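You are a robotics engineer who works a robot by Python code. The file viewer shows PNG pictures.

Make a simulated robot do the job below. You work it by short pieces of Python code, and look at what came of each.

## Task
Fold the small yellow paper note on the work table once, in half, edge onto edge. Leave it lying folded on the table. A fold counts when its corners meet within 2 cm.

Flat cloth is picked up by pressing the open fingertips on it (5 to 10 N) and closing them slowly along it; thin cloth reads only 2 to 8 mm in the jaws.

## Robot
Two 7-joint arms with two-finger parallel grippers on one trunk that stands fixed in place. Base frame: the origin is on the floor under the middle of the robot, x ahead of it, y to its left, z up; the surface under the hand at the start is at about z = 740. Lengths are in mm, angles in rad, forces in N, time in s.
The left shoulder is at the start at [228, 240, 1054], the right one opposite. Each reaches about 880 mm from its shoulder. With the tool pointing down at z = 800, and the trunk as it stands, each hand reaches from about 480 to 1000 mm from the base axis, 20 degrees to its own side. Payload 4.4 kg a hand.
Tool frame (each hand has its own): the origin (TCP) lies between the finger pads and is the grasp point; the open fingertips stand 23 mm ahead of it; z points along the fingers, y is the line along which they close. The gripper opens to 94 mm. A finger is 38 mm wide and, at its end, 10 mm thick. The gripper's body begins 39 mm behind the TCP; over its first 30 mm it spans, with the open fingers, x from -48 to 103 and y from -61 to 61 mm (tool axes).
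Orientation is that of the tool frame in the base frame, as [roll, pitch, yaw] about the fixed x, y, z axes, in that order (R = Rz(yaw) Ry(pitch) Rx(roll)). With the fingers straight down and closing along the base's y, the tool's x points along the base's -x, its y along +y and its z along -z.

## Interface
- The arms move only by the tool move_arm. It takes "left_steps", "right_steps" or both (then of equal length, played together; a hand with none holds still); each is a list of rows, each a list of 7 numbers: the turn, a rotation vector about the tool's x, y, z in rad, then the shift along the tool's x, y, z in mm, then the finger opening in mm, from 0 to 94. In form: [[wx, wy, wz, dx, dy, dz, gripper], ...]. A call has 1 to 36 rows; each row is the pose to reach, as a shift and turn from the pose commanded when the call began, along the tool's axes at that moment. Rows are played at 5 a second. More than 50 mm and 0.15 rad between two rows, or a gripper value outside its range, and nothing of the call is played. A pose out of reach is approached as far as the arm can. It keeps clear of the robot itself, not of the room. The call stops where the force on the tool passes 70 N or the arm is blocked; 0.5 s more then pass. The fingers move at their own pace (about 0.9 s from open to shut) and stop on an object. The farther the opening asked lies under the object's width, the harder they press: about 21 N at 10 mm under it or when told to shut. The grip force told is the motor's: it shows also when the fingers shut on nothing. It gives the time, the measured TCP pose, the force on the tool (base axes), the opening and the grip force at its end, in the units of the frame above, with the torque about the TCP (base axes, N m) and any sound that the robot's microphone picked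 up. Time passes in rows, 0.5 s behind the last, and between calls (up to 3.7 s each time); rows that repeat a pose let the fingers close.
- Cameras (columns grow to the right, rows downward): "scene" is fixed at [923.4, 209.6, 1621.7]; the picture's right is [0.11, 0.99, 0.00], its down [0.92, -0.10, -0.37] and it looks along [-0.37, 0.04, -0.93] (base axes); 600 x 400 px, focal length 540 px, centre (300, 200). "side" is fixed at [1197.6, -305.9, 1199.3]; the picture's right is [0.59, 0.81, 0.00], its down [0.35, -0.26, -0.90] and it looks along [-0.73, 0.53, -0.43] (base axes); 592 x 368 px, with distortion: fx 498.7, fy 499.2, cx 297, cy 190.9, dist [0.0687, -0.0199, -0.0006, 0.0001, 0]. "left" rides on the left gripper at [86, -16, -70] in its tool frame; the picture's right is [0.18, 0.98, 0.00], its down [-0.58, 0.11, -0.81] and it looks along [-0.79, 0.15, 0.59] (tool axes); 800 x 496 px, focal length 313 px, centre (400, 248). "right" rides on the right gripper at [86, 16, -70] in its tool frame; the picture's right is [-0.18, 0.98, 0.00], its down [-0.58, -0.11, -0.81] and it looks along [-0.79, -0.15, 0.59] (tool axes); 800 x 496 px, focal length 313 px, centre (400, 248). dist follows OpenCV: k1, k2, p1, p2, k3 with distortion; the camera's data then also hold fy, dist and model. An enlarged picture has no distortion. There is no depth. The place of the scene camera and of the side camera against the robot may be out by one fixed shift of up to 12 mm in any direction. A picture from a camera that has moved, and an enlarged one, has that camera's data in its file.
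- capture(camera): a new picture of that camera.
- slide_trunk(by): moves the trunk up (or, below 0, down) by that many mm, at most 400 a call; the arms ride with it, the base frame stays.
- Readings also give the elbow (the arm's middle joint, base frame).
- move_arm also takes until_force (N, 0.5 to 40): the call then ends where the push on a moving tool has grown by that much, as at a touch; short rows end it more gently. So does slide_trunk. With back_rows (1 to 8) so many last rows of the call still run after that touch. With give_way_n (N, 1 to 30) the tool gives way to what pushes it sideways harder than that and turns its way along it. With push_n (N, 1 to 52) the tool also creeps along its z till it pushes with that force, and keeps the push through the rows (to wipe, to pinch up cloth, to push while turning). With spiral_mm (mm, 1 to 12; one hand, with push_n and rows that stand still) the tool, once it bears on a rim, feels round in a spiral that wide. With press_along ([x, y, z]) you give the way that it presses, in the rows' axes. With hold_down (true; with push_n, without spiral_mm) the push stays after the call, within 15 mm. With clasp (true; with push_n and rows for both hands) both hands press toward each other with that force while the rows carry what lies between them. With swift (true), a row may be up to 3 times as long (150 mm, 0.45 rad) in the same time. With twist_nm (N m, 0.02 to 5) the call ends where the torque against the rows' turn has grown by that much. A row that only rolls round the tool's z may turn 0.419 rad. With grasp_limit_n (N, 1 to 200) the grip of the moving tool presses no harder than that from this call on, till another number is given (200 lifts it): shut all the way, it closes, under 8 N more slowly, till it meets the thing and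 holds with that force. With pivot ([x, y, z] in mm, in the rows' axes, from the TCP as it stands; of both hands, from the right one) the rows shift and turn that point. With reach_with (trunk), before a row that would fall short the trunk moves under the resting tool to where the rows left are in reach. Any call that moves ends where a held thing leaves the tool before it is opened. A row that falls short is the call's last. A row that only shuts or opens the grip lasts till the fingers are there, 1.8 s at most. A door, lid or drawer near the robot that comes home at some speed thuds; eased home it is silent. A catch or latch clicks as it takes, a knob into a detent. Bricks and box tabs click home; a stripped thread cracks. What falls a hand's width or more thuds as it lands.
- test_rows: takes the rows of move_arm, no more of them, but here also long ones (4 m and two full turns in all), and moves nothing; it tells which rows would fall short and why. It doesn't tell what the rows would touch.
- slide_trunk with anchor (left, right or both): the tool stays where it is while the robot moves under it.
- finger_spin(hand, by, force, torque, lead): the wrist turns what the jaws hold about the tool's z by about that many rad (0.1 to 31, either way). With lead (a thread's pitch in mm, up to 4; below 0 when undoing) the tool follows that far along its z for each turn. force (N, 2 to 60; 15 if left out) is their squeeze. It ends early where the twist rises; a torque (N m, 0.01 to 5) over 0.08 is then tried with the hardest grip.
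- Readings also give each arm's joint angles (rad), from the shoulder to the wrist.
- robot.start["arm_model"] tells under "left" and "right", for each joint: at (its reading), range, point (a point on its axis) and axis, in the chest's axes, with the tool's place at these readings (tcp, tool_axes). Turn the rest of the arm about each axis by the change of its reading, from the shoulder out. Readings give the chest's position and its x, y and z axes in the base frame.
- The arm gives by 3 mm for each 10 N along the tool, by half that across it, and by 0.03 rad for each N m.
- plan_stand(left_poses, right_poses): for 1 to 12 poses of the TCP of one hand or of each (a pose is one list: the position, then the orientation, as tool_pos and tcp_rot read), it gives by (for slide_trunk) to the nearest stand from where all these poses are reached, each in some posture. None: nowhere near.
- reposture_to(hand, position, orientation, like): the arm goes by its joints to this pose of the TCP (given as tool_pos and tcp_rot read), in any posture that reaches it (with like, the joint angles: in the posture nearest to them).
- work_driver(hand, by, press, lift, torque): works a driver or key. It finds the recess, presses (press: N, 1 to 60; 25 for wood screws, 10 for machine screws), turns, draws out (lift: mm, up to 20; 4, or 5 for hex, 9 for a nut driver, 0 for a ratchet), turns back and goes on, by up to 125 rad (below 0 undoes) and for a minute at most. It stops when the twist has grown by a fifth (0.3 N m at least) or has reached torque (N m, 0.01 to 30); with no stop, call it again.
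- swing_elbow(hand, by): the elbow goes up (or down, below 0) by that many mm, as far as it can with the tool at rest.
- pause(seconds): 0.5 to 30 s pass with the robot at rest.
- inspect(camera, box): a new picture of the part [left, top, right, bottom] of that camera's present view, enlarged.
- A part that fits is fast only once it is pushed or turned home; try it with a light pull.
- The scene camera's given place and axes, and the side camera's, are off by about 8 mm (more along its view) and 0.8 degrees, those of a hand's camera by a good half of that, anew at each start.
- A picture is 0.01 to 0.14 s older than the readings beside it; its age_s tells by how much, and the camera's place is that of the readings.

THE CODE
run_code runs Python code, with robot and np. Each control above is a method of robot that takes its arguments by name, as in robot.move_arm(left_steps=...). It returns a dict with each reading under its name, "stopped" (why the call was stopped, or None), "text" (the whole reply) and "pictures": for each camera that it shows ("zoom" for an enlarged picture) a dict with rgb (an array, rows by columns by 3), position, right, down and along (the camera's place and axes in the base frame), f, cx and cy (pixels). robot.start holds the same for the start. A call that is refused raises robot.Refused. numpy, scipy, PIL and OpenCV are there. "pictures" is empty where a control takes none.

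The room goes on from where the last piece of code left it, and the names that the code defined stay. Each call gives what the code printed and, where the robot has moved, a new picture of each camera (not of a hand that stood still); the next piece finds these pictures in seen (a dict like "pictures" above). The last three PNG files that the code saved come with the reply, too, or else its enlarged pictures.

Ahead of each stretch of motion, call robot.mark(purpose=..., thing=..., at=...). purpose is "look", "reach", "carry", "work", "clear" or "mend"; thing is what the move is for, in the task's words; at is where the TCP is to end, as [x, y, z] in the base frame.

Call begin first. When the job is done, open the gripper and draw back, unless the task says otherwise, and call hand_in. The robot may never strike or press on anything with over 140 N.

Request:
begin()

```text
The code runs in /workdir/runs/start0.
t: 0.0
left_tool_pos: [472.3, 425.2, 1029.8]
left_tcp_rot: [3.141, 0.0, -3.141]
left_force: [0.8, 0.1, -0.8]
left_ft_torque: [0.06, 0.0, 0.01]
left_finger_gap: 94.2
left_gripper_force: 0.1
left_joint angles: [1.349, 2.557, -0.794, 2.353, 2.213, -1.183, 0.333]
left_elbow: [151.9, 508.9, 1307.3]
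right_tool_pos: [616.1, -97.1, 1031.0]
right_tcp_rot: [3.141, 0.0, 3.142]
right_force: [-1.0, -0.9, -1.0]
right_ft_torque: [0.03, 0.03, -0.03]
right_finger_gap: 94.1
right_gripper_force: 0.0
right_joint angles: [1.908, 0.97, -0.733, 2.059, -1.44, 2.011, -1.621]
right_elbow: [568.6, -404.0, 1041.5]
trunk travel left (down, up): [-75.0, 313.0]
chest position: [185.1, 0.2, 1066.0]
chest axes: [[0.8014, 0.0003, -0.5981], [-0.0004, 1.0, 0.0], [0.5981, 0.0002, 0.8014]]
at 0 s; pictures: scene, right, left, side
```

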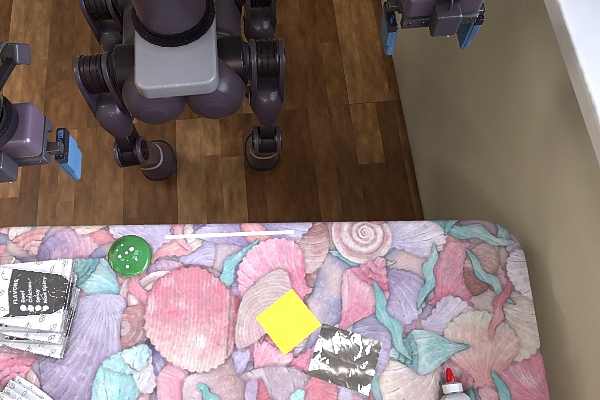

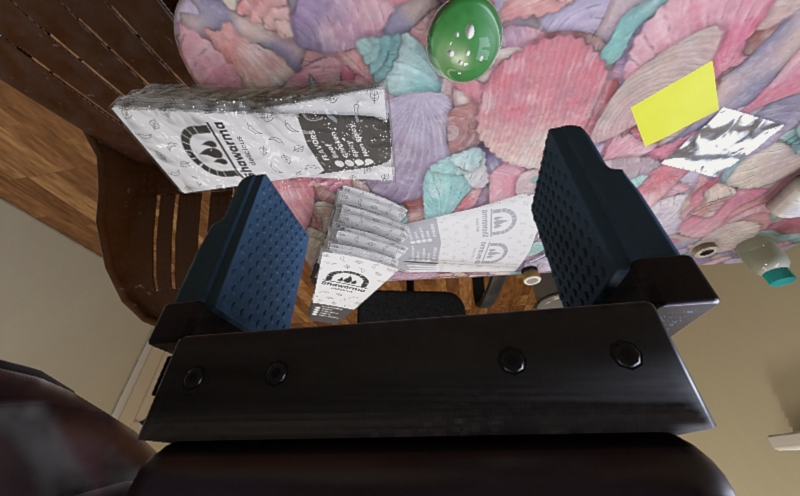

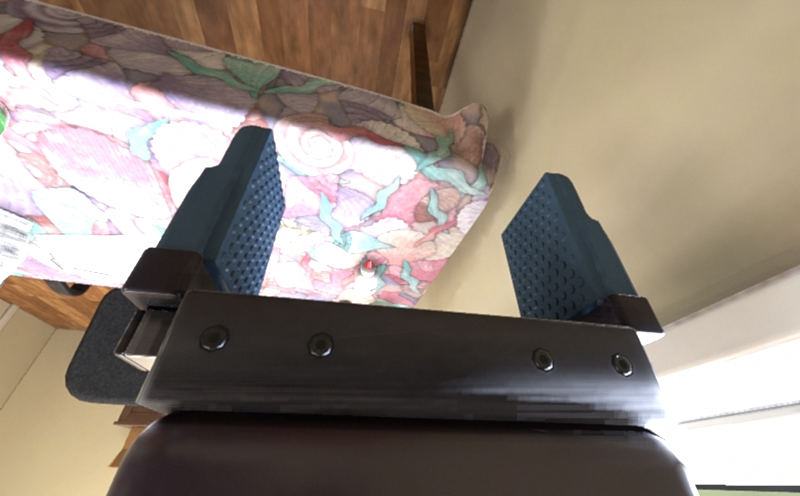

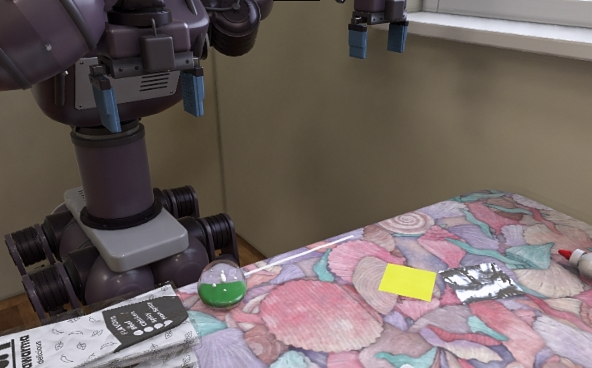

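```python
import numpy as np, cv2
from PIL import Image
print(robot.start.keys())
for k,v in robot.start['pictures'].items():
    print(k,{a:b for a,b in v.items() if a!='rgb'})
print(robot.start['arm_model'])
z1=robot.inspect(camera='scene',box=[240,270,400,400])
z2=robot.inspect(camera='side',box=[360,240,540,330])
z3=robot.inspect(camera='right',box=[610,40,800,190])
for z in (z1,z2,z3):
    print({a:b for a,b in z['pictures']['zoom'].items() if a!='rgb'}, z['pictures']['zoom']['rgb'].shape)
```

```text
dict_keys(['stopped', 'text', 't', 'left_tool_pos', 'left_tcp_rot', 'left_force', 'left_ft_torque', 'left_finger_gap', 'left_gripper_force', 'left_joint angles', 'left_elbow', 'right_tool_pos', 'right_tcp_rot', 'right_force', 'right_ft_torque', 'right_finger_gap', 'right_gripper_force', 'right_joint angles', 'right_elbow', 'trunk travel left (down, up)', 'chest position', 'chest axes', 'pictures', 'arm_model'])
scene {'position': array([ 923.4,  209.6, 1621.7]), 'right': array([0.1099, 0.9939, 0.    ]), 'down': array([ 0.9237, -0.1021, -0.3691]), 'along': array([-0.3669,  0.0406, -0.9294]), 'f': 539.9, 'cx': 300.0, 'cy': 200.0, 'age_s': 0.099}
right {'position': array([ 529.2,  -80.6, 1099.8]), 'right': array([ 1.833e-01,  9.831e-01, -8.000e-04]), 'down': array([ 0.5808, -0.1077,  0.8069]), 'along': array([ 0.7931, -0.1484, -0.5907]), 'f': 312.7, 'cx': 400.0, 'cy': 248.0, 'age_s': 0.047}
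left {'position': array([ 384.8,  411.4, 1100.2]), 'right': array([-0.1842,  0.9829, -0.0011]), 'down': array([0.5806, 0.1098, 0.8067]), 'along': array([ 0.793 ,  0.148 , -0.5909]), 'f': 312.7, 'cx': 400.0, 'cy': 248.0, 'age_s': 0.04}
side {'position': array([1197.6, -305.9, 1199.3]), 'right': array([0.5882, 0.8087, 0.    ]), 'down': array([ 0.3513, -0.2555, -0.9007]), 'along': array([-0.7285,  0.5298, -0.4344]), 'f': 498.7, 'cx': 297.0, 'cy': 190.9, 'fy': 499.2, 'dist': array([ 0.0687, -0.0199, -0.0006,  0.0001,  0.    ]), 'model': 'radial', 'age_s': 0.059}
{'left': {'at': [1.34931, 2.55743, -0.79482, 2.35305, 2.21343, -1.18403, 0.33301], 'range': [[-1.15192, 2.96706], [-0.40143, 2.56563], [-2.56563, 2.56563], [0.03491, 2.51327], [-2.86234, 2.86234], [-2.00713, 2.00713], [-3.00197, 3.00197]], 'point': [[20.0, 170.8, 0.0], [41.3, 239.7, 16.3], [-28.2, 318.1, 56.9], [-168.3, 509.4, 172.9], [-64.2, 497.5, 220.5], [153.6, 426.3, 272.4], [186.5, 426.3, 228.3]], 'axis': [[0.0, -0.9553, -0.2955], [0.2197, -0.2883, 0.932], [0.6185, -0.6976, -0.3616], [0.3717, 0.6652, -0.6476], [-0.9271, 0.3029, -0.2209], [-0.2621, -0.945, -0.1957], [-0.598, -0.0001, 0.8015]], 'slides': [False, False, False, False, False, False, False], 'tcp': [250.5, 426.3, 142.5], 'tool_axes': [[-0.8015, 0.0003, -0.598], [0.0002, 1.0, 0.0002], [0.598, 0.0001, -0.8015]]}, 'right': {'at': [1.90852, 0.9711, -0.73339, 2.06001, -1.44077, 2.00992, -1.62159], 'range': [[-1.15192, 2.96706], [-0.40143, 2.56563], [-2.56563, 2.56563], [0.03491, 2.51327], [-2.86234, 2.86234], [-2.00713, 2.00713], [-3.00197, 3.00197]], 'point': [[20.0, -170.8, 0.0], [40.6, -236.2, 27.8], [123.6, -294.3, 76.3], [321.9, -406.2, 209.9], [320.7, -309.5, 272.3], [269.5, -97.1, 358.7], [302.4, -97.1, 314.6]], 'axis': [[0.0, -0.9553, 0.2955], [0.3313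, -0.2788, -0.9014], [0.7389, -0.5174, 0.4317], [-0.6577, -0.4144, 0.6291], [-0.2177, 0.904, 0.3678], [-0.8004, 0.0503, -0.5974], [0.5981, -0.0002, -0.8014]], 'slides': [False, False, False, False, False, False, False], 'tcp': [366.4, -97.1, 228.9], 'tool_axes': [[-0.8014, -0.0004, -0.5981], [-0.0002, 1.0, -0.0004], [0.5981, -0.0002, -0.8014]]}}
{'position': array([ 923.4,  209.6, 1621.7]), 'right': array([0.1099, 0.9939, 0.    ]), 'down': array([ 0.9237, -0.1021, -0.3691]), 'along': array([-0.3669,  0.0406, -0.9294]), 'f': 1661.3, 'cx': 238.5, 'cy': -215.4, 'age_s': 0.099} (400, 600, 3)
{'position': array([1197.6, -305.9, 1199.3]), 'right': array([0.5882, 0.8087, 0.    ]), 'down': array([ 0.3513, -0.2555, -0.9007]), 'along': array([-0.7285,  0.5298, -0.4344]), 'f': 1671.3, 'cx': -210.0, 'cy': -126.1, 'age_s': 0.059} (373, 592, 3)
{'position': array([ 529.2,  -80.6, 1099.8]), 'right': array([ 1.833e-01,  9.831e-01, -8.000e-04]), 'down': array([ 0.5808, -0.1077,  0.8069]), 'along': array([ 0.7931, -0.1484, -0.5907]), 'f': 1033.9, 'cx': -522.7, 'cy': 687.8, 'age_s': 0.047} (496, 800, 3)
at 0 s; pictures: 002_zoom.png, 003_zoom.png, 004_zoom.png
```

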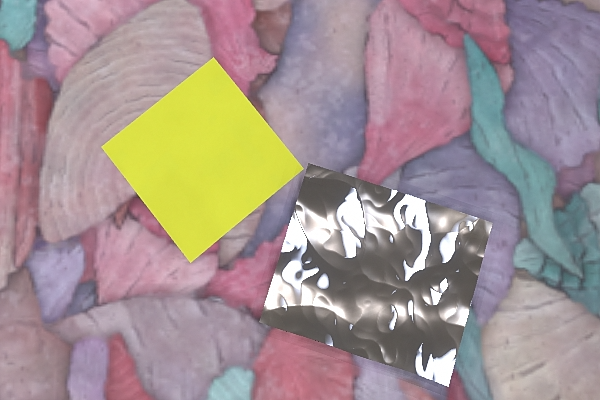

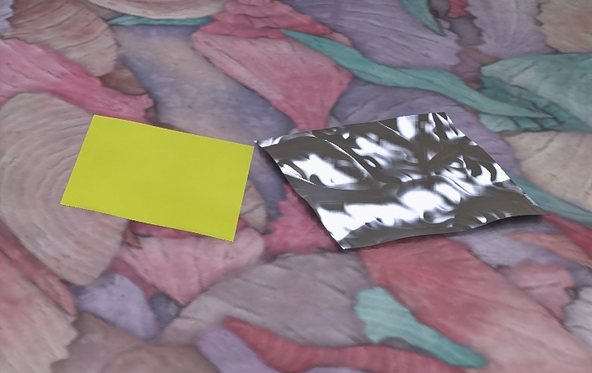

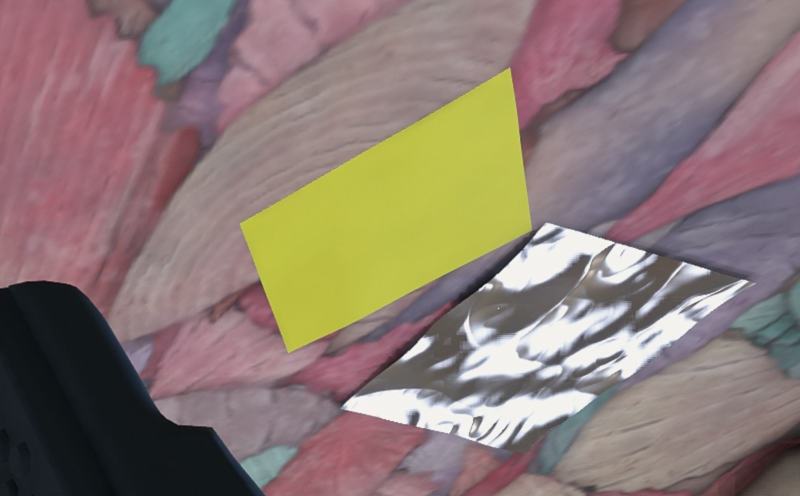

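```python
def ray(c,u,v):
    d=c['along']+c['right']*(u-c['cx'])/c['f']+c['down']*(v-c['cy'])/c.get('fy',c['f'])
    return np.array(c['position']),d/np.linalg.norm(d)
def onz(c,u,v,z):
    p,d=ray(c,u,v); return p+d*(z-p[2])/d[2]
def tri(rs):
    A=np.zeros((3,3));b=np.zeros(3)
    for p,d in rs:
        M=np.eye(3)-np.outer(d,d);A+=M;b+=M@p
    x=np.linalg.solve(A,b)
    return x,[np.linalg.norm(np.cross(x-p,d)) for p,d in rs]
def proj(c,P):
    q=np.array(P)-c['position']
    return np.array([c['cx']+c['f']*(q@c['right'])/(q@c['along']),c['cy']+c['f']*(q@c['down'])/(q@c['along'])])
np.set_printoptions(precision=1,suppress=True)
Z1,Z2,Z3=[z['pictures']['zoom'] for z in (z1,z2,z3)]
sc=[(213.5,57),(303.5,168),(191,263),(101,148)]
si=[(93,114.5),(254,145),(234,242),(60.5,204)]
ri=[(511,68),(532,231),(288.5,353),(240,223)]
for a,b,c in zip(sc,si,ri):
    print(tri([ray(Z1,*a),ray(Z2,*b),ray(Z3,*c)]), onz(Z1,*a,740),onz(Z2,*b,740),onz(Z3,*c,740))
for Z,pts in((Z1,sc),(Z2,si),(Z3,ri)):
    P=[onz(Z,*p,740) for p in pts]
    print([round(np.linalg.norm(P[i]-P[(i+1)%4]),1) for i in range(4)])
print('foil',[onz(Z1,*p,740) for p in [(308,163),(492,224),(449,387),(261,321)]])
S=robot.start['pictures']['scene']
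for n,p in dict(edge1=(200,224),edge2=(420,221),straw1=(163,237),straw2=(294,232),ball=(130,255),glue=(450,372),tabledge=(540,340)).items():
    print(n,onz(S,*p,740))
```

```text
(array([733.6, 215.6, 743.6]), [np.float64(3.3247041079072615), np.float64(3.1244971554466727), np.float64(3.2047154792546135)]) [730.  217.5 740. ] [732.4 214.9 740. ] [739.4 220.3 740. ]
(array([797.1, 256.4, 744.4]), [np.float64(3.2018772328447875), np.float64(2.3929412297452233), np.float64(2.7197540069387602)]) [793.5 258.2 740. ] [795.5 258.1 740. ] [803.8 261.8 740. ]
(array([838.5, 193.5, 743.3]), [np.float64(3.627226730247374), np.float64(2.5275864427535186), np.float64(2.891657051649467)]) [834.8 194.9 740. ] [838.4 193.7 740. ] [845.2 197.  740. ]
(array([775.1, 152.3, 743.1]), [np.float64(3.4089949467488916), np.float64(2.567482039348592), np.float64(2.9108362588762136)]) [771.6 153.7 740. ] [774.6 151.8 740. ] [780.8 155.2 740. ]
[np.float64(75.4), np.float64(75.5), np.float64(75.5), np.float64(76.1)]
[np.float64(76.5), np.float64(77.4), np.float64(76.3), np.float64(75.9)]
[np.float64(76.6), np.float64(76.9), np.float64(76.8), np.float64(77.1)]
foil [array([791.2, 260.9, 740. ]), array([832.6, 351.5, 740. ]), array([908.4, 317. , 740. ]), array([866.9, 227.3, 740. ])]
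edge1 [600.7  71.6 740. ]
edge2 [637.  450.2 740. ]
straw1 [617.3   7.7 740. ]
straw2 [632.9 231.4 740. ]
ball [643.1 -48.2 740. ]
glue [887.9 448.9 740. ]
tabledge [855.9 601.8 740. ]
at 0 s; pictures: none, as the robot has not moved
```

```python
a=robot.inspect(camera='side',box=[70,50,230,150])
b=robot.inspect(camera='side',box=[368,250,458,312])
c=robot.inspect(camera='scene',box=[0,95,135,200])
```

```text
at 0 s; pictures: 005_zoom.png, 006_zoom.png, 007_zoom.png
```

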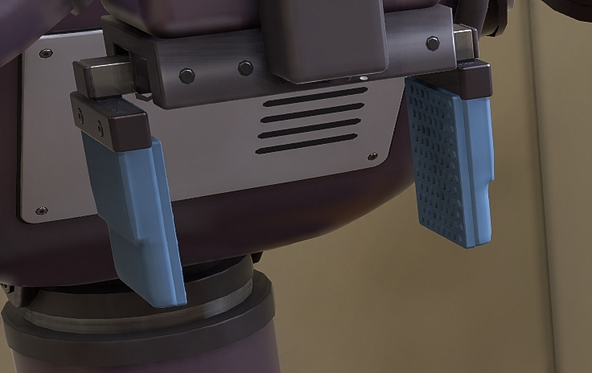

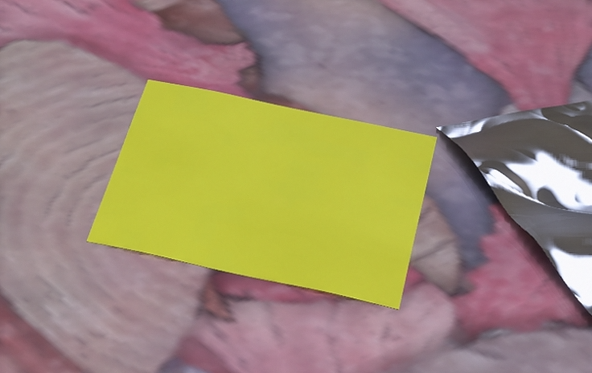

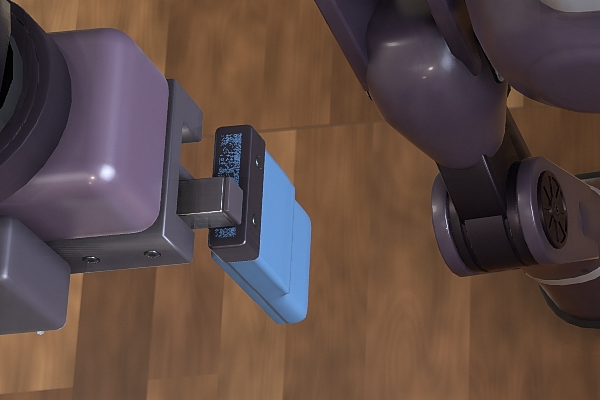

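```python
from scipy.spatial.transform import Rotation as Rot, Slerp
def Rm(rpy): return Rot.from_euler('xyz',rpy).as_matrix()
R0=np.diag([-1.,1,-1])
def Rz(a): return Rot.from_euler('z',a).as_matrix()
def Rx(a): return Rot.from_euler('x',a).as_matrix()
def Ry(a): return Rot.from_euler('y',a).as_matrix()
def cur(r,h='right'): return np.array(r[h+'_tool_pos']),Rm(r[h+'_tcp_rot'])
def mkrows(p0,Rc,poses):
    out=[]
    for p,R,g in poses:
        out.append([*Rot.from_matrix(Rc.T@R).as_rotvec(),*(Rc.T@(np.array(p)-p0)),float(g)])
    return [[float(x) for x in r] for r in out]
def interp(p0,Ra,g0,p1,Rb,g1,n,ease=True):
    sl=Slerp([0,1],Rot.from_matrix([Ra,Rb]));o=[]
    for i in range(1,n+1):
        s=i/n
        if ease: s=0.5-0.5*np.cos(np.pi*s)
        o.append((p0+(np.array(p1)-p0)*s,sl(s).as_matrix(),g0+(g1-g0)*s))
    return o
def rpy(R): return [float(x) for x in Rot.from_matrix(R).as_euler('xyz')]
C=np.array([tri([ray(Z1,*a),ray(Z2,*b),ray(Z3,*c)])[0] for a,b,c in zip(sc,si,ri)])
ctr=C.mean(0); u=(C[1]-C[0]+C[2]-C[3]); yaw=np.arctan2(u[1],u[0]); print(ctr,np.degrees(yaw))
Rg=Rz(yaw)@R0
p0,Rc=cur(robot.start)
hov=np.array([ctr[0],ctr[1],800])
poses=interp(p0,Rc,94,hov,Rg,70,16)
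poses+= [(np.array([ctr[0],ctr[1],762]),Rg,70)]
for t in (0.6,-0.6):
    Rt=Rg@Rx(t)
    print(t,'tool z',Rt[:,2].round(2).tolist())
    r=robot.test_rows(right_steps=mkrows(p0,Rc,poses+[(np.array([ctr[0],ctr[1],765]),Rt,70)]))
    print(r['text'])
p0l,Rcl=cur(robot.start,'left')
print(robot.test_rows(left_steps=mkrows(p0l,Rcl,interp(p0l,Rcl,94,hov,Rg,70,16)+[(np.array([ctr[0],ctr[1],762]),Rg,70)]))['text'])
```

```text
[786.1 204.5 743.6] 32.89889070726274
0.6 tool z [0.31, -0.47, -0.83]
right hand would fall short: row 15, 16, 17, 18 (row 15: the arm would meet the robot's body; short by 12.0 mm and 0.017 rad; no clear posture reaches the last pose from here; it does with the tool turned by [0.471, -0.052, 0.209] rad about the base axes; with reach_with the robot looks for a place from which the rows are in reach)
-0.6 tool z [-0.31, 0.47, -0.83]
right hand would fall short: row 15, 16, 17, 18 (row 15: the arm would meet the robot's body; short by 12.0 mm and 0.017 rad; the last pose is in reach with the trunk moved by -50.0 mm; with reach_with the robot looks for a place from which the rows are in reach)
every row is in reach
at 0 s; pictures: scene, side
```

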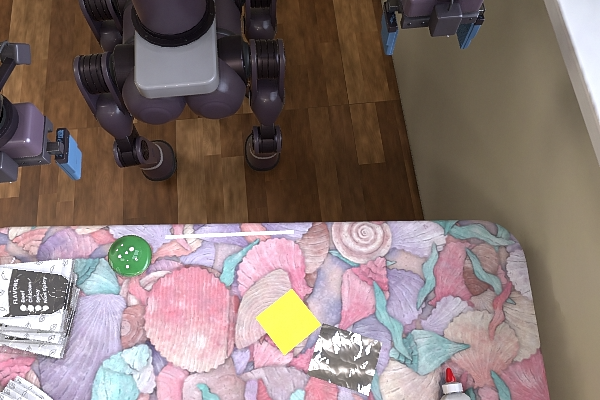

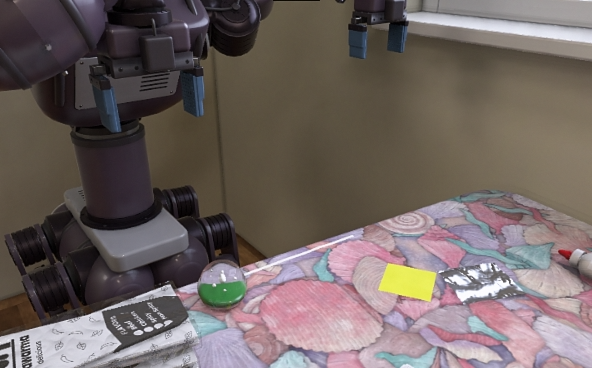

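```python
base=interp(p0l,Rcl,94,hov,Rg,70,14)+[(np.array([ctr[0],ctr[1],762]),Rg,70)]
for t in (0.7,-0.7):
  for off in ([0,0],[-20,-60],[-40,40]):
    Rt=Rg@Rx(t)
    r=robot.test_rows(left_steps=mkrows(p0l,Rcl,base+interp(base[-1][0],Rg,0,[ctr[0]+off[0],ctr[1]+off[1],765],Rt,0,8)))
    print(t,off,Rt[:,2].round(2).tolist(),r['text'])
L=robot.start['pictures']['left']
print('cam in tool',Rcl.T@(L['position']-p0l), [(Rcl.T@L[k]).round(4).tolist() for k in('right','down','along')])
for sy in(-1,1):
  for x in(-19,-14,14,19):
    print(sy,x,proj(L,p0l+Rcl@np.array([x,sy*47.1,23])),proj(L,p0l+Rcl@np.array([x,sy*57.1,23])))
a=robot.inspect(camera='left',box=[140,110,340,310]);b=robot.inspect(camera='left',box=[470,150,670,350])
print([{k:v for k,v in z['pictures']['zoom'].items() if k in('f','cx','cy')} for z in(a,b)])
```

```text
0.7 [0, 0] [0.35, -0.54, -0.76] every row is in reach
0.7 [-20, -60] [0.35, -0.54, -0.76] every row is in reach
0.7 [-40, 40] [0.35, -0.54, -0.76] every row is in reach
-0.7 [0, 0] [-0.35, 0.54, -0.76] every row is in reach
-0.7 [-20, -60] [-0.35, 0.54, -0.76] every row is in reach
-0.7 [-40, 40] [-0.35, 0.54, -0.76] every row is in reach
cam in tool [ 87.5 -13.7 -70.4] [[0.1836, 0.983, 0.0017], [-0.5807, 0.1099, -0.8066], [-0.7931, 0.1472, 0.591]]
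-1 -19 [278.8 208.2] [254.4 205.1]
-1 -14 [277.3 200. ] [252.2 196.8]
-1 14 [267.1 143.4] [236.5 138.7]
-1 19 [264.8 130.7] [233.  125.7]
1 -19 [484.9 233.7] [504.6 236.1]
1 -14 [489.3 227. ] [509.4 229.6]
1 14 [518.6 181.7] [542.  185.2]
1 19 [525.  171.8] [549.1 175.6]
[{'f': 775.4, 'cx': 796.8, 'cy': 342.2}, {'f': 775.4, 'cx': -21.6, 'cy': 243.0}]
at 0 s; pictures: scene, side, 018_zoom.png, 019_zoom.png
```

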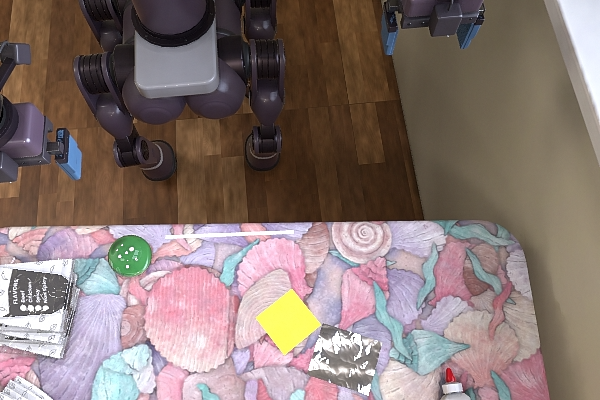

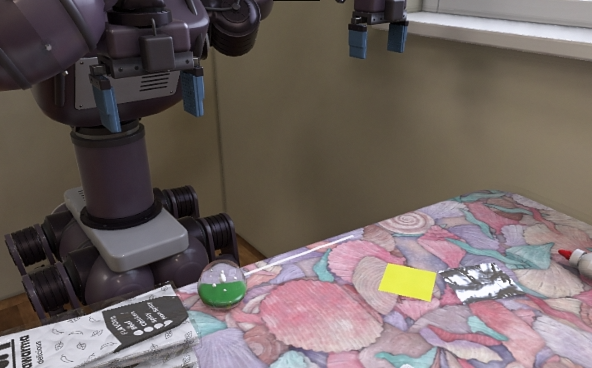

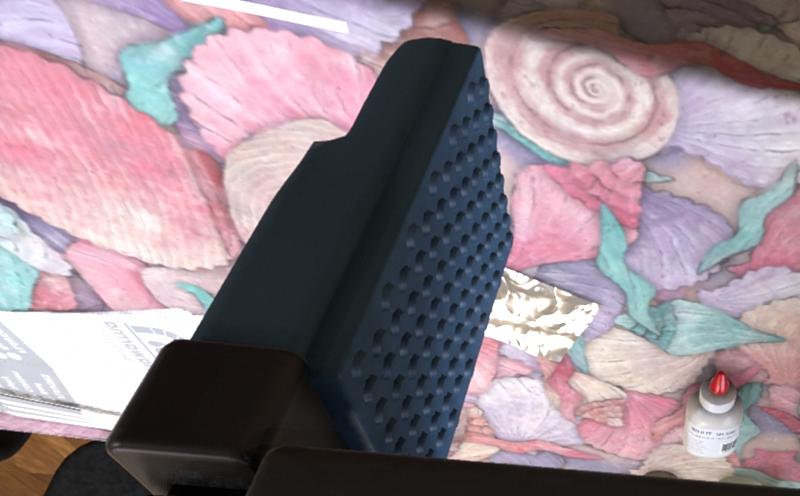

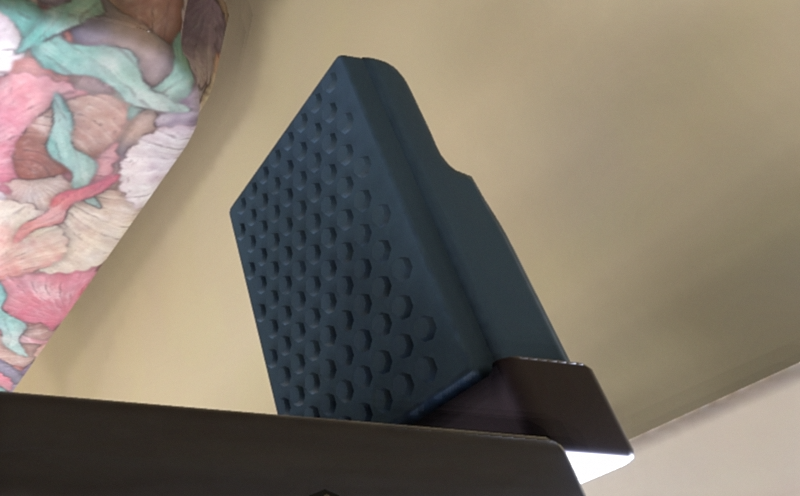

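```python
L0=L; Lz0=a['pictures']['zoom']; Lz1=b['pictures']['zoom']; P0L,R0L=p0l.copy(),Rcl.copy()
hov=np.array([ctr[0],ctr[1],795.])
n=15; sl=Slerp([0,1],Rot.from_matrix([Rcl,Rg])); poses=[]
ctl=np.array([ctr[0]-20,ctr[1]+14,930.])
for i in range(1,n+1):
    s=0.5-0.5*np.cos(np.pi*i/n); s=0.75*s+0.25*i/n
    p=(1-s)**2*p0l+2*s*(1-s)*ctl+s*s*hov
    poses.append((p,sl(min(1,s*1.1)).as_matrix(),84))
rows=mkrows(p0l,Rcl,poses)
d=np.diff(np.vstack([np.zeros(7),rows]),axis=0); print(np.linalg.norm(d[:,3:6],axis=1))
t=robot.test_rows(left_steps=rows); print(t['text'])
if 'every row' in t['text'] and np.linalg.norm(d[:,3:6],axis=1).max()<50:
    robot.mark(purpose='reach',thing='yellow paper note',at=hov.tolist())
    r=robot.move_arm(left_steps=rows); print(r['text'])
    cmdp,cmdR=hov.copy(),Rg.copy()
```

```text
[18.3 29.3 38.4 44.9 48.4 48.9 46.8 42.8 37.5 31.7 26.  20.8 16.  11.4
  6.8]
every row is in reach
t: 2.7
left_tool_pos: [602.4, 337.0, 976.8]
left_tcp_rot: [3.138, -0.007, -2.973]
left_force: [0.5, 0.4, -0.5]
left_ft_torque: [-0.02, -0.04, 0.03]
left_finger_gap: 83.8
left_gripper_force: 0.1
left_joint angles: [1.485, 1.749, -0.634, 2.169, 1.792, -1.623, 1.059]
left_elbow: [363.2, 585.6, 1117.7]
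right_tool_pos: [616.4, -96.7, 1031.1]
right_tcp_rot: [3.141, 0.0, -3.14]
right_force: [-0.8, 0.1, 1.0]
right_ft_torque: [-0.03, 0.01, 0.02]
right_finger_gap: 94.1
right_gripper_force: 0.1
right_joint angles: [1.916, 0.969, -0.726, 2.061, -1.436, 2.018, -1.616]
right_elbow: [571.0, -405.9, 1039.7]
left joints allow a turn about the tool's z of: [4.014, -1.92]
the left forearm leant on something, up to 58 N
trunk travel left (down, up): [-73.0, 315.0]
chest position: [187.3, 0.5, 1063.5]
chest axes: [[0.7971, -0.0002, -0.6038], [0.0, 1.0, -0.0003], [0.6038, 0.0003, 0.7971]]
hardest press of base, trunk or arm so far: 37 N
stops so far: 1
stopped in row 7 (left hand): the arm was blocked (forearm on something outside); the commanded pose is now the measured one
at 3 s; hardest press of base, trunk or arm so far: 37 N; pictures: scene, left, side
```

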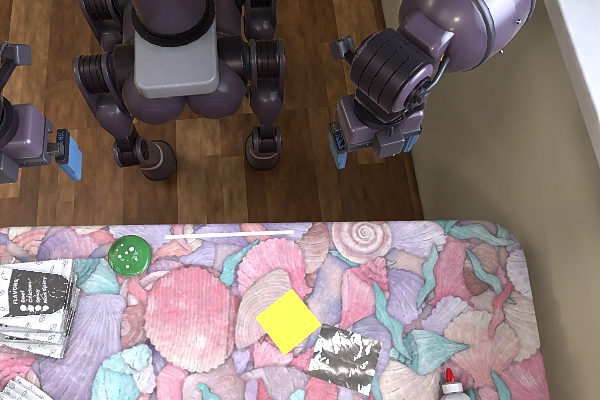

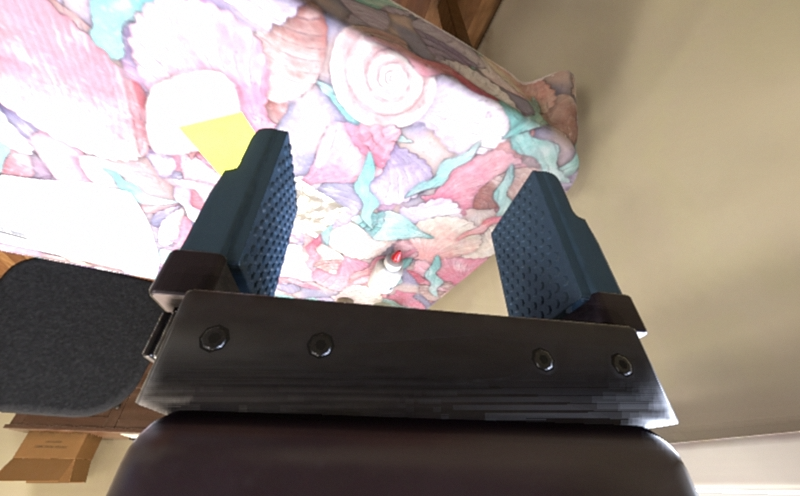

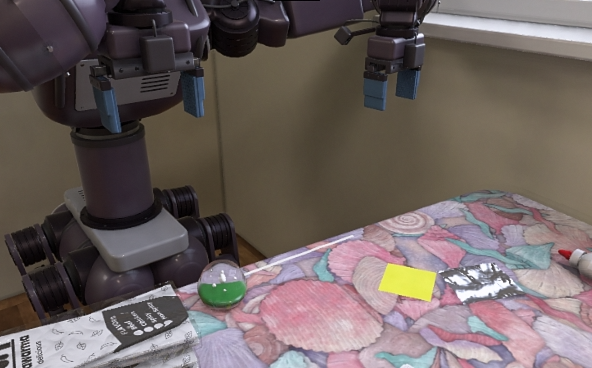

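```python
S=seen['scene']; Sd=seen['side']
print('wall floor line',[onz(S,*p,0) for p in [(383,60),(397,100),(424,218)]])
a=robot.inspect(camera='scene',box=[330,0,600,220]); b=robot.inspect(camera='side',box=[290,0,592,130])
A=a['pictures']['zoom'];B=b['pictures']['zoom']
print({k:v for k,v in A.items() if k in('f','cx','cy')},{k:v for k,v in B.items() if k in('f','cx','cy')})
```

```text
wall floor line [array([-223.4,  637.3,    0. ]), array([-52.7, 658. ,   0. ]), array([388.1, 666.8,  -0. ])]
{'f': 981.6, 'cx': 54.5, 'cy': 363.6} {'f': 998.4, 'cx': 13.9, 'cy': 377.9}
at 3 s; hardest press of base, trunk or arm so far: 37 N; pictures: 024_zoom.png, 025_zoom.png
```

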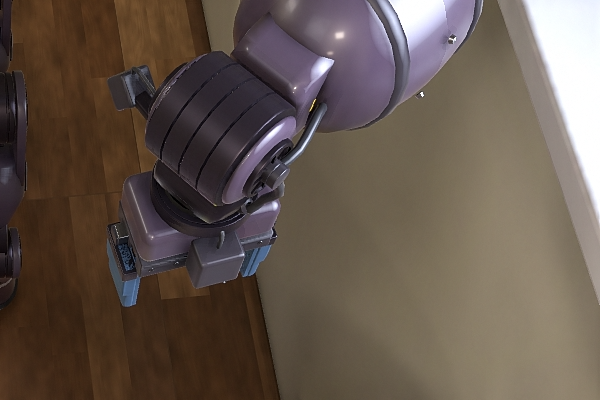

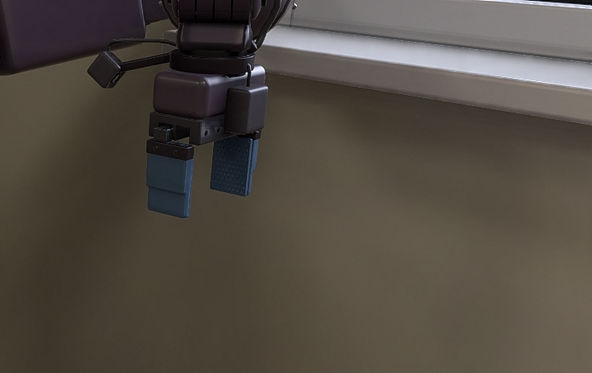

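```python
def plane(c,p1,p2):
    o,d1=ray(c,*p1);_,d2=ray(c,*p2);n=np.cross(d1,d2);return o,n/np.linalg.norm(n)
def lineint(pl1,pl2,xs):
    out=[]
    for x in xs:
        M=np.array([pl1[1],pl2[1],[1,0,0]]);out.append(np.linalg.solve(M,[pl1[1]@pl1[0],pl2[1]@pl2[0],x]))
    return out
print('sill top',lineint(plane(A,(522,0),(600,222)),plane(B,(270,46),(592,92)),[200,400,600,800]))
print('sill bottom',lineint(plane(A,(497,0),(600,303)),plane(B,(270,74),(592,125)),[200,400,600,800]))
AM=robot.start['arm_model']['left']
def fk(q,r):
    cp=np.array(r['chest position']);cA=np.array(r['chest axes']).T
    R=np.eye(3);t=np.zeros(3);pts=[]
    for i in range(7):
        p=np.array(AM['point'][i]);ax=np.array(AM['axis'][i])
        pts.append(cp+cA@(R@p+t))
        Ri=Rot.from_rotvec(ax/np.linalg.norm(ax)*(q[i]-AM['at'][i])).as_matrix()
        t=R@(p-Ri@p)+t;R=R@Ri
    return np.array(pts),cp+cA@(R@np.array(AM['tcp'])+t),cA@R@np.array(AM['tool_axes']).T
pts,tp,tR=fk(r['left_joint angles'],r);print(pts,tp,rpy(tR))
from scipy.optimize import least_squares
rg=np.array(AM['range'])
def ik(p,R,q0,r,ez=None,ey=None):
    def f(q):
        pts,tp,tR=fk(q,r)
        e=[*(tp-p),*(300*Rot.from_matrix(R.T@tR).as_rotvec())]
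        if ez is not None: e.append(0.1*(pts[3][2]-ez))
        if ey is not None: e.append(0.1*(pts[3][1]-ey))
        return np.array(e+list(0.01*(q-q0)))
    s=least_squares(f,np.clip(q0,rg[:,0]+1e-3,rg[:,1]-1e-3),bounds=(rg[:,0],rg[:,1]))
    return s.x,np.linalg.norm(f(s.x)[:6])
q0=np.array(r['left_joint angles'])
pc,Rcc=cur(r,'left')
for name,(p,R) in dict(now=(pc,Rcc),hov=(hov,Rg),down=(np.array([*ctr[:2],763]),Rg),tiltL=(np.array([*ctr[:2],763]),Rg@Rx(0.65)),tiltR=(np.array([*ctr[:2],763]),Rg@Rx(-0.65))).items():
    print(name)
    for ez in (800,850,900,950,1000,1050,1100,1150,1200,1250,1300):
        q,e=ik(p,R,q0,r,ez=ez); pts,_,_=fk(q,r)
        print('  ',ez,np.round(q,2).tolist(),round(e,1),pts[3],pts[4])
```

```text
sill top [array([ 200. ,  610. , 1049.3]), array([ 400. ,  608.5, 1049.2]), array([ 600. ,  607. , 1049.2]), array([ 800. ,  605.4, 1049.1])]
sill bottom [array([ 200. ,  612.7, 1017.2]), array([ 400.,  610., 1019.]), array([ 600. ,  607.4, 1020.8]), array([ 800. ,  604.7, 1022.7])]
[[ 203.2  171.3 1051.4]
 [ 232.1  239.3 1053.4]
 [ 262.2  346.2 1070.6]
 [ 362.2  586.3 1115.6]
 [ 455.6  520.2 1127.7]
 [ 603.3  337.8 1138.7]
 [ 603.   337.9 1083.7]] [602.4 338.2 976.6] [3.1384051539858255, -0.00486765243113374, -2.972728319776553]
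now
   800 [1.13, 1.39, -0.05, 2.15, 1.63, -2.01, 1.12] 2.6 [394.4 572.2 989.5] [ 478.3  510.1 1037.8]
   850 [1.13, 1.4, -0.06, 2.15, 1.63, -2.01, 1.12] 1.9 [394.6 572.3 990.4] [ 478.5  510.1 1038.6]
   900 [1.13, 1.4, -0.06, 2.15, 1.63, -2.01, 1.12] 1.2 [394.7 572.4 991.3] [ 478.7  510.1 1039.4]
   950 [1.13, 1.4, -0.06, 2.15, 1.64, -2.01, 1.12] 0.6 [394.9 572.5 992.2] [ 478.8  510.1 1040.2]
   1000 [1.14, 1.42, -0.08, 2.15, 1.65, -1.98, 1.12] 0.0 [ 392.8  574.8 1000. ] [ 477.4  511.6 1045.9]
   1050 [1.19, 1.57, -0.23, 2.15, 1.71, -1.82, 1.1] 0.0 [ 378.4  585.2 1050. ] [ 467.2  519.  1081.4]
   1100 [1.38, 1.71, -0.5, 2.16, 1.78, -1.67, 1.07] 0.0 [ 366.5  587.  1100. ] [ 458.7  520.3 1116.8]
   1150 [2.04, 1.81, -1.26, 2.19, 1.81, -1.52, 1.04] 0.0 [ 357.7  581.2 1150. ] [ 452.6  516.2 1151.5]
   1200 [2.97, 1.78, -2.29, 2.18, 1.82, -1.4, 1.01] 0.1 [ 353.   570.6 1191.8] [ 449.5  509.  1180. ]
   1250 [2.97, 1.78, -2.29, 2.18, 1.82, -1.4, 1.01] 0.5 [ 353.5  570.3 1192.2] [ 449.9  508.6 1180.3]
   1300 [2.97, 1.77, -2.29, 2.18, 1.82, -1.4, 1.01] 1.0 [ 354.   569.9 1192.7] [ 450.4  508.2 1180.6]
hov
   800 [1.36, 0.65, -0.29, 1.52, 0.77, -2.01, 1.17] 0.4 [506.5 367.3 831. ] [609.8 324.1 857.3]
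   850 [1.38, 0.72, -0.39, 1.53, 0.89, -1.94, 1.24] 0.0 [511.2 387.2 850. ] [613.4 338.9 871.6]
   900 [1.48, 0.88, -0.65, 1.53, 1.11, -1.78, 1.35] 0.0 [522.1 422.4 900. ] [621.5 365.1 908.9]
   950 [1.61, 1.0, -0.9, 1.54, 1.28, -1.62, 1.41] 0.0 [532.2 440.9 950. ] [629.  378.9 946.1]
   1000 [1.78, 1.08, -1.18, 1.54, 1.43, -1.46, 1.45] 0.0 [ 541.7  447.1 1000. ] [636.1 383.4 983.2]
   1050 [1.97, 1.11, -1.48, 1.55, 1.57, -1.3, 1.46] 0.0 [ 550.9  442.1 1050. ] [ 642.9  379.7 1020.2]
   1100 [2.18, 1.1, -1.81, 1.54, 1.72, -1.13, 1.45] 0.0 [ 559.7  425.2 1100. ] [ 649.4  367.2 1057.2]
   1150 [2.39, 1.03, -2.15, 1.54, 1.92, -0.95, 1.39] 0.0 [ 568.   393.3 1150. ] [ 655.6  343.5 1094.3]
   1200 [2.58, 0.87, -2.52, 1.53, 2.26, -0.73, 1.23] 0.0 [ 575.3  334.8 1200. ] [ 661.   300.  1131.5]
   1250 [2.6, 0.85, -2.57, 1.53, 2.32, -0.71, 1.19] 0.4 [ 575.8  325.6 1205.6] [ 661.3  293.1 1135.7]
   1300 [2.6, 0.85, -2.57, 1.53, 2.32, -0.71, 1.19] 0.7 [ 575.6  325.7 1205.9] [ 661.1  293.2 1136. ]
down
   800 [1.3, 0.55, -0.2, 1.49, 0.62, -2.01, 1.07] 0.0 [492.1 342.3 802.4] [598.7 305.7 825.8]
   850 [1.37, 0.75, -0.47, 1.5, 0.91, -1.85, 1.25] 0.0 [506.5 395.8 850. ] [609.5 345.7 861.4]
   900 [1.48, 0.9, -0.73, 1.5, 1.12, -1.68, 1.35] 0.0 [520.  425.8 900. ] [619.5 368.1 898.8]
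   950 [1.62, 1.0, -1.0, 1.51, 1.29, -1.52, 1.41] 0.0 [532.7 440.3 950. ] [629.  378.9 936.1]
   1000 [1.79, 1.06, -1.29, 1.51, 1.44, -1.36, 1.45] 0.0 [ 544.9  442.5 1000. ] [638.1 380.5 973.3]
   1050 [1.99, 1.08, -1.6, 1.51, 1.59, -1.2, 1.46] 0.0 [ 556.7  433.  1050. ] [ 646.9  373.4 1010.4]
   1100 [2.2, 1.05, -1.93, 1.51, 1.76, -1.02, 1.43] 0.0 [ 568.1  410.2 1100. ] [ 655.4  356.5 1047.6]
   1150 [2.41, 0.95, -2.29, 1.51, 2.01, -0.82, 1.35] 0.0 [ 578.9  368.4 1150. ] [ 663.3  325.4 1084.8]
   1200 [2.54, 0.82, -2.57, 1.5, 2.32, -0.66, 1.19] 0.1 [ 585.1  319.1 1183.9] [ 668.   288.5 1110.1]
   1250 [2.54, 0.82, -2.57, 1.5, 2.32, -0.66, 1.19] 0.5 [ 585.   319.2 1184.2] [ 667.8  288.6 1110.5]
   1300 [2.54, 0.82, -2.57, 1.5, 2.32, -0.66, 1.2] 1.0 [ 584.8  319.4 1184.6] [ 667.7  288.7 1110.8]
tiltL
   800 [1.1, 0.76, -0.21, 1.66, 1.09, -1.32, 1.11] 0.0 [432.  433.4 800. ] [540.3 397.4 815.2]
   850 [1.16, 0.95, -0.44, 1.67, 1.23, -1.13, 1.2] 0.0 [443.9 474.4 850. ] [549.  427.7 852.1]
   900 [1.27, 1.09, -0.67, 1.67, 1.35, -0.96, 1.25] 0.0 [457.5 498.  900. ] [559.1 444.9 888.8]
   950 [1.43, 1.19, -0.94, 1.68, 1.46, -0.79, 1.29] 0.0 [472.5 508.9 950. ] [570.1 452.9 925.5]
   1000 [1.63, 1.27, -1.26, 1.68, 1.57, -0.63, 1.3] 0.0 [ 488.9  508.8 1000. ] [582.  452.8 962.1]
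   1050 [1.89, 1.29, -1.62, 1.69, 1.72, -0.46, 1.28] 0.0 [ 506.7  497.4 1050. ] [595.  444.5 998.5]
   1100 [2.15, 1.24, -2.01, 1.68, 1.99, -0.29, 1.14] 0.0 [ 526.5  472.8 1100. ] [ 609.4  426.5 1035. ]
   1150 [2.38, 1.13, -2.37, 1.67, 2.86, -0.14, 0.41] 0.0 [ 547.   432.6 1146.3] [ 624.5  397.1 1069. ]
   1200 [2.38, 1.13, -2.37, 1.68, 2.86, -0.14, 0.41] 0.7 [ 547.1  432.1 1147.2] [ 624.5  396.7 1069.7]
   1250 [2.38, 1.13, -2.37, 1.68, 2.86, -0.14, 0.41] 1.3 [ 547.2  431.7 1148. ] [ 624.5  396.2 1070.5]
   1300 [2.39, 1.13, -2.38, 1.68, 2.86, -0.14, 0.42] 2.0 [ 547.3  431.2 1148.9] [ 624.5  395.8 1071.3]
tiltR
   800 [1.82, 0.77, -1.27, 1.16, 1.26, -2.01, 1.36] 1.9 [583.1 344.8 964.5] [679.9 288.9 937.1]
   850 [1.83, 0.77, -1.28, 1.16, 1.26, -2.01, 1.37] 1.4 [583.3 344.7 965.2] [680.1 288.8 937.7]
   900 [1.83, 0.77, -1.28, 1.16, 1.27, -2.01, 1.37] 0.8 [583.5 344.7 965.9] [680.2 288.7 938.4]
   950 [1.83, 0.77, -1.28, 1.16, 1.27, -2.01, 1.37] 0.2 [583.7 344.7 966.6] [680.4 288.7 939. ]
   1000 [1.94, 0.79, -1.5, 1.16, 1.44, -1.9, 1.39] 0.0 [ 592.3  340.6 1000. ] [687.1 285.5 965. ]
   1050 [2.12, 0.77, -1.85, 1.16, 1.69, -1.71, 1.4] 0.0 [ 602.8  320.9 1050. ] [ 695.3  270.1 1004. ]
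   1100 [2.31, 0.68, -2.26, 1.16, 2.0, -1.5, 1.33] 0.0 [ 609.2  277.7 1100. ] [ 700.2  236.4 1043. ]
   1150 [2.42, 0.55, -2.57, 1.15, 2.28, -1.35, 1.24] 0.3 [ 608.4  230.7 1127.6] [ 699.5  199.6 1064.6]
   1200 [2.42, 0.55, -2.57, 1.16, 2.28, -1.35, 1.24] 0.9 [ 608.3  231.  1128.3] [ 699.3  199.9 1065.2]
   1250 [2.42, 0.55, -2.57, 1.16, 2.27, -1.34, 1.24] 1.5 [ 608.1  231.3 1129. ] [ 699.1  200.1 1065.8]
   1300 [2.42, 0.55, -2.57, 1.16, 2.27, -1.34, 1.24] 2.1 [ 608.   231.6 1129.8] [ 698.9  200.3 1066.5]
at 3 s; hardest press of base, trunk or arm so far: 37 N; pictures: none, as the robot has not moved
```

```python
pc,Rcc=cur(r,'left')
n=14; sl=Slerp([0,1],Rot.from_matrix([Rcc,Rg])); poses=[]
c1=np.array([660,215,1000.]);c2=np.array([ctr[0],ctr[1],930.])
for i in range(1,n+1):
    s=0.5-0.5*np.cos(np.pi*i/n); s=0.7*s+0.3*i/n
    p=(1-s)**3*pc+3*s*(1-s)**2*c1+3*s*s*(1-s)*c2+s**3*hov
    poses.append((p,sl(min(1,s*1.1)).as_matrix(),84))
q=q0.copy()
for p,R,g in poses:
    q,e=ik(p,R,q,r); el=fk(q,r)[0][3]
    o=[fk(ik(p,R,q,r,ez=ez)[0],r)[0][3] for ez in(1000,1050,1100)]
    print(p,el,[x[1:].round().tolist() for x in o])
rows=mkrows(pc,Rcc,poses)
d=np.diff(np.vstack([np.zeros(7),rows]),axis=0); print(np.linalg.norm(d[:,3:6],axis=1))
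print(robot.test_rows(left_steps=rows)['text'])
```

```text
[607.8 326.2 978.6] [ 377.7  582.  1104.5] [[569.0, 1000.0], [580.0, 1050.0], [582.0, 1100.0]]
[616.9 310.6 980.5] [ 398.7  574.2 1091.2] [[559.0, 1000.0], [571.0, 1050.0], [574.0, 1100.0]]
[630.2 291.9 981.1] [ 423.9  561.9 1077.3] [[546.0, 1000.0], [559.0, 1050.0], [563.0, 1100.0]]
[647.7 272.2 979. ] [ 449.9  545.8 1064.2] [[530.0, 1000.0], [544.0, 1050.0], [548.0, 1100.0]]
[668.8 253.6 972.8] [ 473.8  527.8 1052.4] [[513.0, 1000.0], [527.0, 1050.0], [532.0, 1100.0]]
[692.1 237.5 961.6] [ 494.   509.6 1041.2] [[498.0, 1000.0], [511.0, 1050.0], [515.0, 1100.0]]
[715.8 225.  945.2] [ 509.7  492.7 1030. ] [[484.0, 1000.0], [496.0, 1050.0], [499.0, 1100.0]]
[737.9 216.  924.2] [ 521.2  478.1 1018.4] [[473.0, 1000.0], [483.0, 1050.0], [483.0, 1100.0]]
[756.4 210.3 899.7] [ 528.9  466.2 1006.4] [[465.0, 1000.0], [472.0, 1050.0], [469.0, 1100.0]]
[770.2 207.  873.6] [533.4 457.1 994.2] [[458.0, 1000.0], [463.0, 1050.0], [457.0, 1100.0]]
[779.1 205.4 848. ] [535.3 450.7 982.5] [[454.0, 1000.0], [455.0, 1050.0], [446.0, 1100.0]]
[783.9 204.7 825.2] [535.5 446.5 972.2] [[451.0, 1000.0], [449.0, 1050.0], [437.0, 1100.0]]
[785.7 204.5 807.1] [534.8 444.1 964.2] [[448.0, 1000.0], [445.0, 1050.0], [430.0, 1100.0]]
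[786.1 204.5 795. ] [533.9 442.9 958.9] [[447.0, 1000.0], [442.0, 1050.0], [425.0, 1100.0]]
[12.2 18.2 23.  26.4 28.8 30.4 31.5 31.8 31.2 29.7 27.1 23.3 18.3 12.1]
every row is in reach
at 3 s; hardest press of base, trunk or arm so far: 37 N; pictures: scene, side
```

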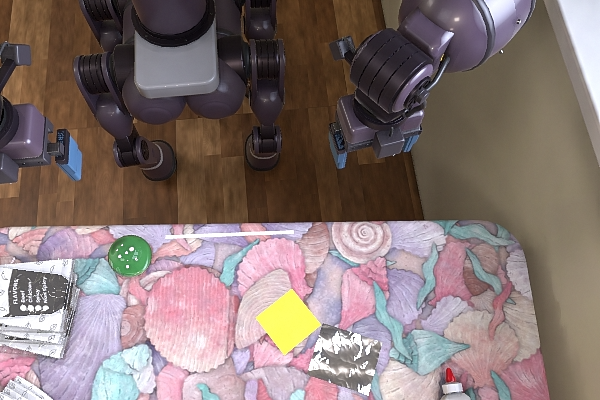

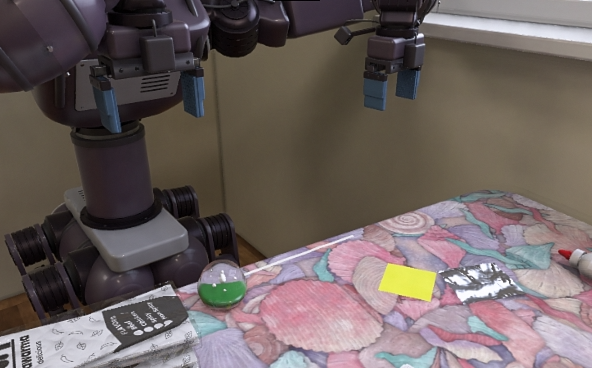

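```python
def jac(q,r):
    _,t0,R0_=fk(q,r);J=np.zeros((6,7))
    for i in range(7):
        dq=q.copy();dq[i]+=1e-4;_,t1,R1=fk(dq,r)
        J[:3,i]=(t1-t0)/1e-4;J[3:,i]=300*Rot.from_matrix(R1@R0_.T).as_rotvec()/1e-4
    return J
def sim(q,poses,r,k=0.0,sub=3):
    out=[];q=np.array(q,float);_,pp,RR=fk(q,r);mid=rg.mean(1);w=rg[:,1]-rg[:,0]
    for p,R,g in poses:
        for pi,Ri,_ in interp(pp,RR,0,p,R,0,sub,False):
            for it in range(2):
                _,t0,Rq=fk(q,r);J=jac(q,r);Ji=np.linalg.pinv(J)
                e=np.r_[pi-t0,300*Rot.from_matrix(Ri@Rq.T).as_rotvec()]
                q=q+Ji@e+(np.eye(7)-Ji@J)@(k*(mid-q)/sub/2)
        pp,RR=p,R;out.append((q.copy(),fk(q,r)[0][3]))
    return out
# previous move
n=15; sl=Slerp([0,1],Rot.from_matrix([R0L,Rg])); prev=[]
for i in range(1,7):
    s=0.5-0.5*np.cos(np.pi*i/n); s=0.75*s+0.25*i/n
    prev.append(((1-s)**2*P0L+2*s*(1-s)*ctl+s*s*hov,sl(min(1,s*1.1)).as_matrix(),84))
print(prev[-2][0],prev[-1][0])
for k in (0,0.05,0.1,0.2):
    o=sim(robot.start['left_joint angles'],prev[:5]+[(pc,Rcc,0)],r,k); print(k,o[-1][0].round(2).tolist(),o[-1][1])
print(q0.tolist())
def clear(el): return np.hypot(max(608-el[1],0),max(el[2]-1049,0,1020-el[2]))
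def bez(pc,c1,c2,pe,Ra,Rb,n,g):
    sl=Slerp([0,1],Rot.from_matrix([Ra,Rb]));o=[]
    for i in range(1,n+1):
        s=0.5-0.5*np.cos(np.pi*i/n); s=0.7*s+0.3*i/n
        o.append(((1-s)**3*pc+3*s*(1-s)**2*np.array(c1)+3*s*s*(1-s)*np.array(c2)+s**3*pe,sl(min(1,s*1.1)).as_matrix(),g))
    return o
for c1,c2 in (([660,215,1000],[786,204,930]),([640,200,1100],[786,180,1000]),([700,230,1120],[800,190,1020]),([600,170,1080],[786,170,1000])):
    ps=bez(pc,c1,c2,hov,Rcc,Rg,16,84)
    for k in (0,0.1):
        o=sim(q0,ps,r,k); print(c1,k,[(int(e[1]),int(e[2]),int(clear(e))) for _,e in o[:10]])
```

```text
[611.3 327.4 973.2] [648.  301.6 953.6]
0 [0.35, 2.26, 0.24, 2.1, 2.06, -1.19, 0.88] [ 339.9  528.8 1256.8]
0.05 [0.34, 2.24, 0.26, 2.1, 2.05, -1.2, 0.89] [ 340.2  532.2 1251.9]
0.1 [0.34, 2.24, 0.26, 2.1, 2.05, -1.2, 0.89] [ 340.2  531.8 1252.5]
0.2 [0.34, 2.24, 0.27, 2.1, 2.05, -1.2, 0.89] [ 340.2  532.3 1251.7]
[1.485, 1.749, -0.634, 2.169, 1.792, -1.623, 1.059]
[660, 215, 1000] 0 [(582, 1105, 62), (576, 1094, 55), (566, 1081, 52), (554, 1069, 57), (538, 1057, 69), (522, 1047, 85), (506, 1037, 101), (492, 1027, 115), (479, 1017, 128), (468, 1007, 140)]
[660, 215, 1000] 0.1 [(582, 1100, 57), (576, 1082, 46), (565, 1064, 45), (550, 1047, 57), (533, 1033, 74), (516, 1019, 91), (498, 1006, 110), (481, 992, 129), (466, 978, 147), (453, 963, 164)]
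[640, 200, 1100] 0 [(582, 1107, 63), (575, 1098, 59), (563, 1088, 59), (548, 1081, 67), (530, 1075, 82), (511, 1069, 98), (494, 1063, 114), (479, 1054, 128), (467, 1043, 140), (458, 1030, 149)]
[640, 200, 1100] 0.1 [(582, 1102, 58), (574, 1087, 50), (562, 1072, 51), (544, 1062, 64), (524, 1054, 83), (504, 1046, 103), (485, 1038, 122), (469, 1026, 138), (456, 1011, 152), (445, 993, 164)]
[700, 230, 1120] 0 [(581, 1106, 63), (573, 1096, 58), (560, 1087, 60), (543, 1080, 71), (524, 1076, 87), (505, 1073, 105), (487, 1068, 121), (473, 1061, 135), (461, 1050, 146), (453, 1036, 154)]
[700, 230, 1120] 0.1 [(581, 1100, 58), (573, 1085, 50), (558, 1071, 54), (539, 1061, 69), (518, 1055, 89), (497, 1049, 110), (478, 1041, 129), (461, 1030, 146), (448, 1015, 159), (438, 996, 171)]
[600, 170, 1080] 0 [(582, 1107, 63), (575, 1098, 58), (564, 1087, 58), (548, 1079, 67), (529, 1072, 82), (509, 1066, 99), (491, 1059, 116), (476, 1051, 131), (464, 1040, 143), (456, 1028, 151)]
[600, 170, 1080] 0.1 [(582, 1102, 59), (575, 1086, 50), (562, 1072, 51), (544, 1060, 64), (523, 1051, 84), (503, 1044, 104), (484, 1035, 123), (467, 1024, 140), (454, 1010, 153), (444, 993, 166)]
at 3 s; hardest press of base, trunk or arm so far: 37 N; pictures: none, as the robot has not moved
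```

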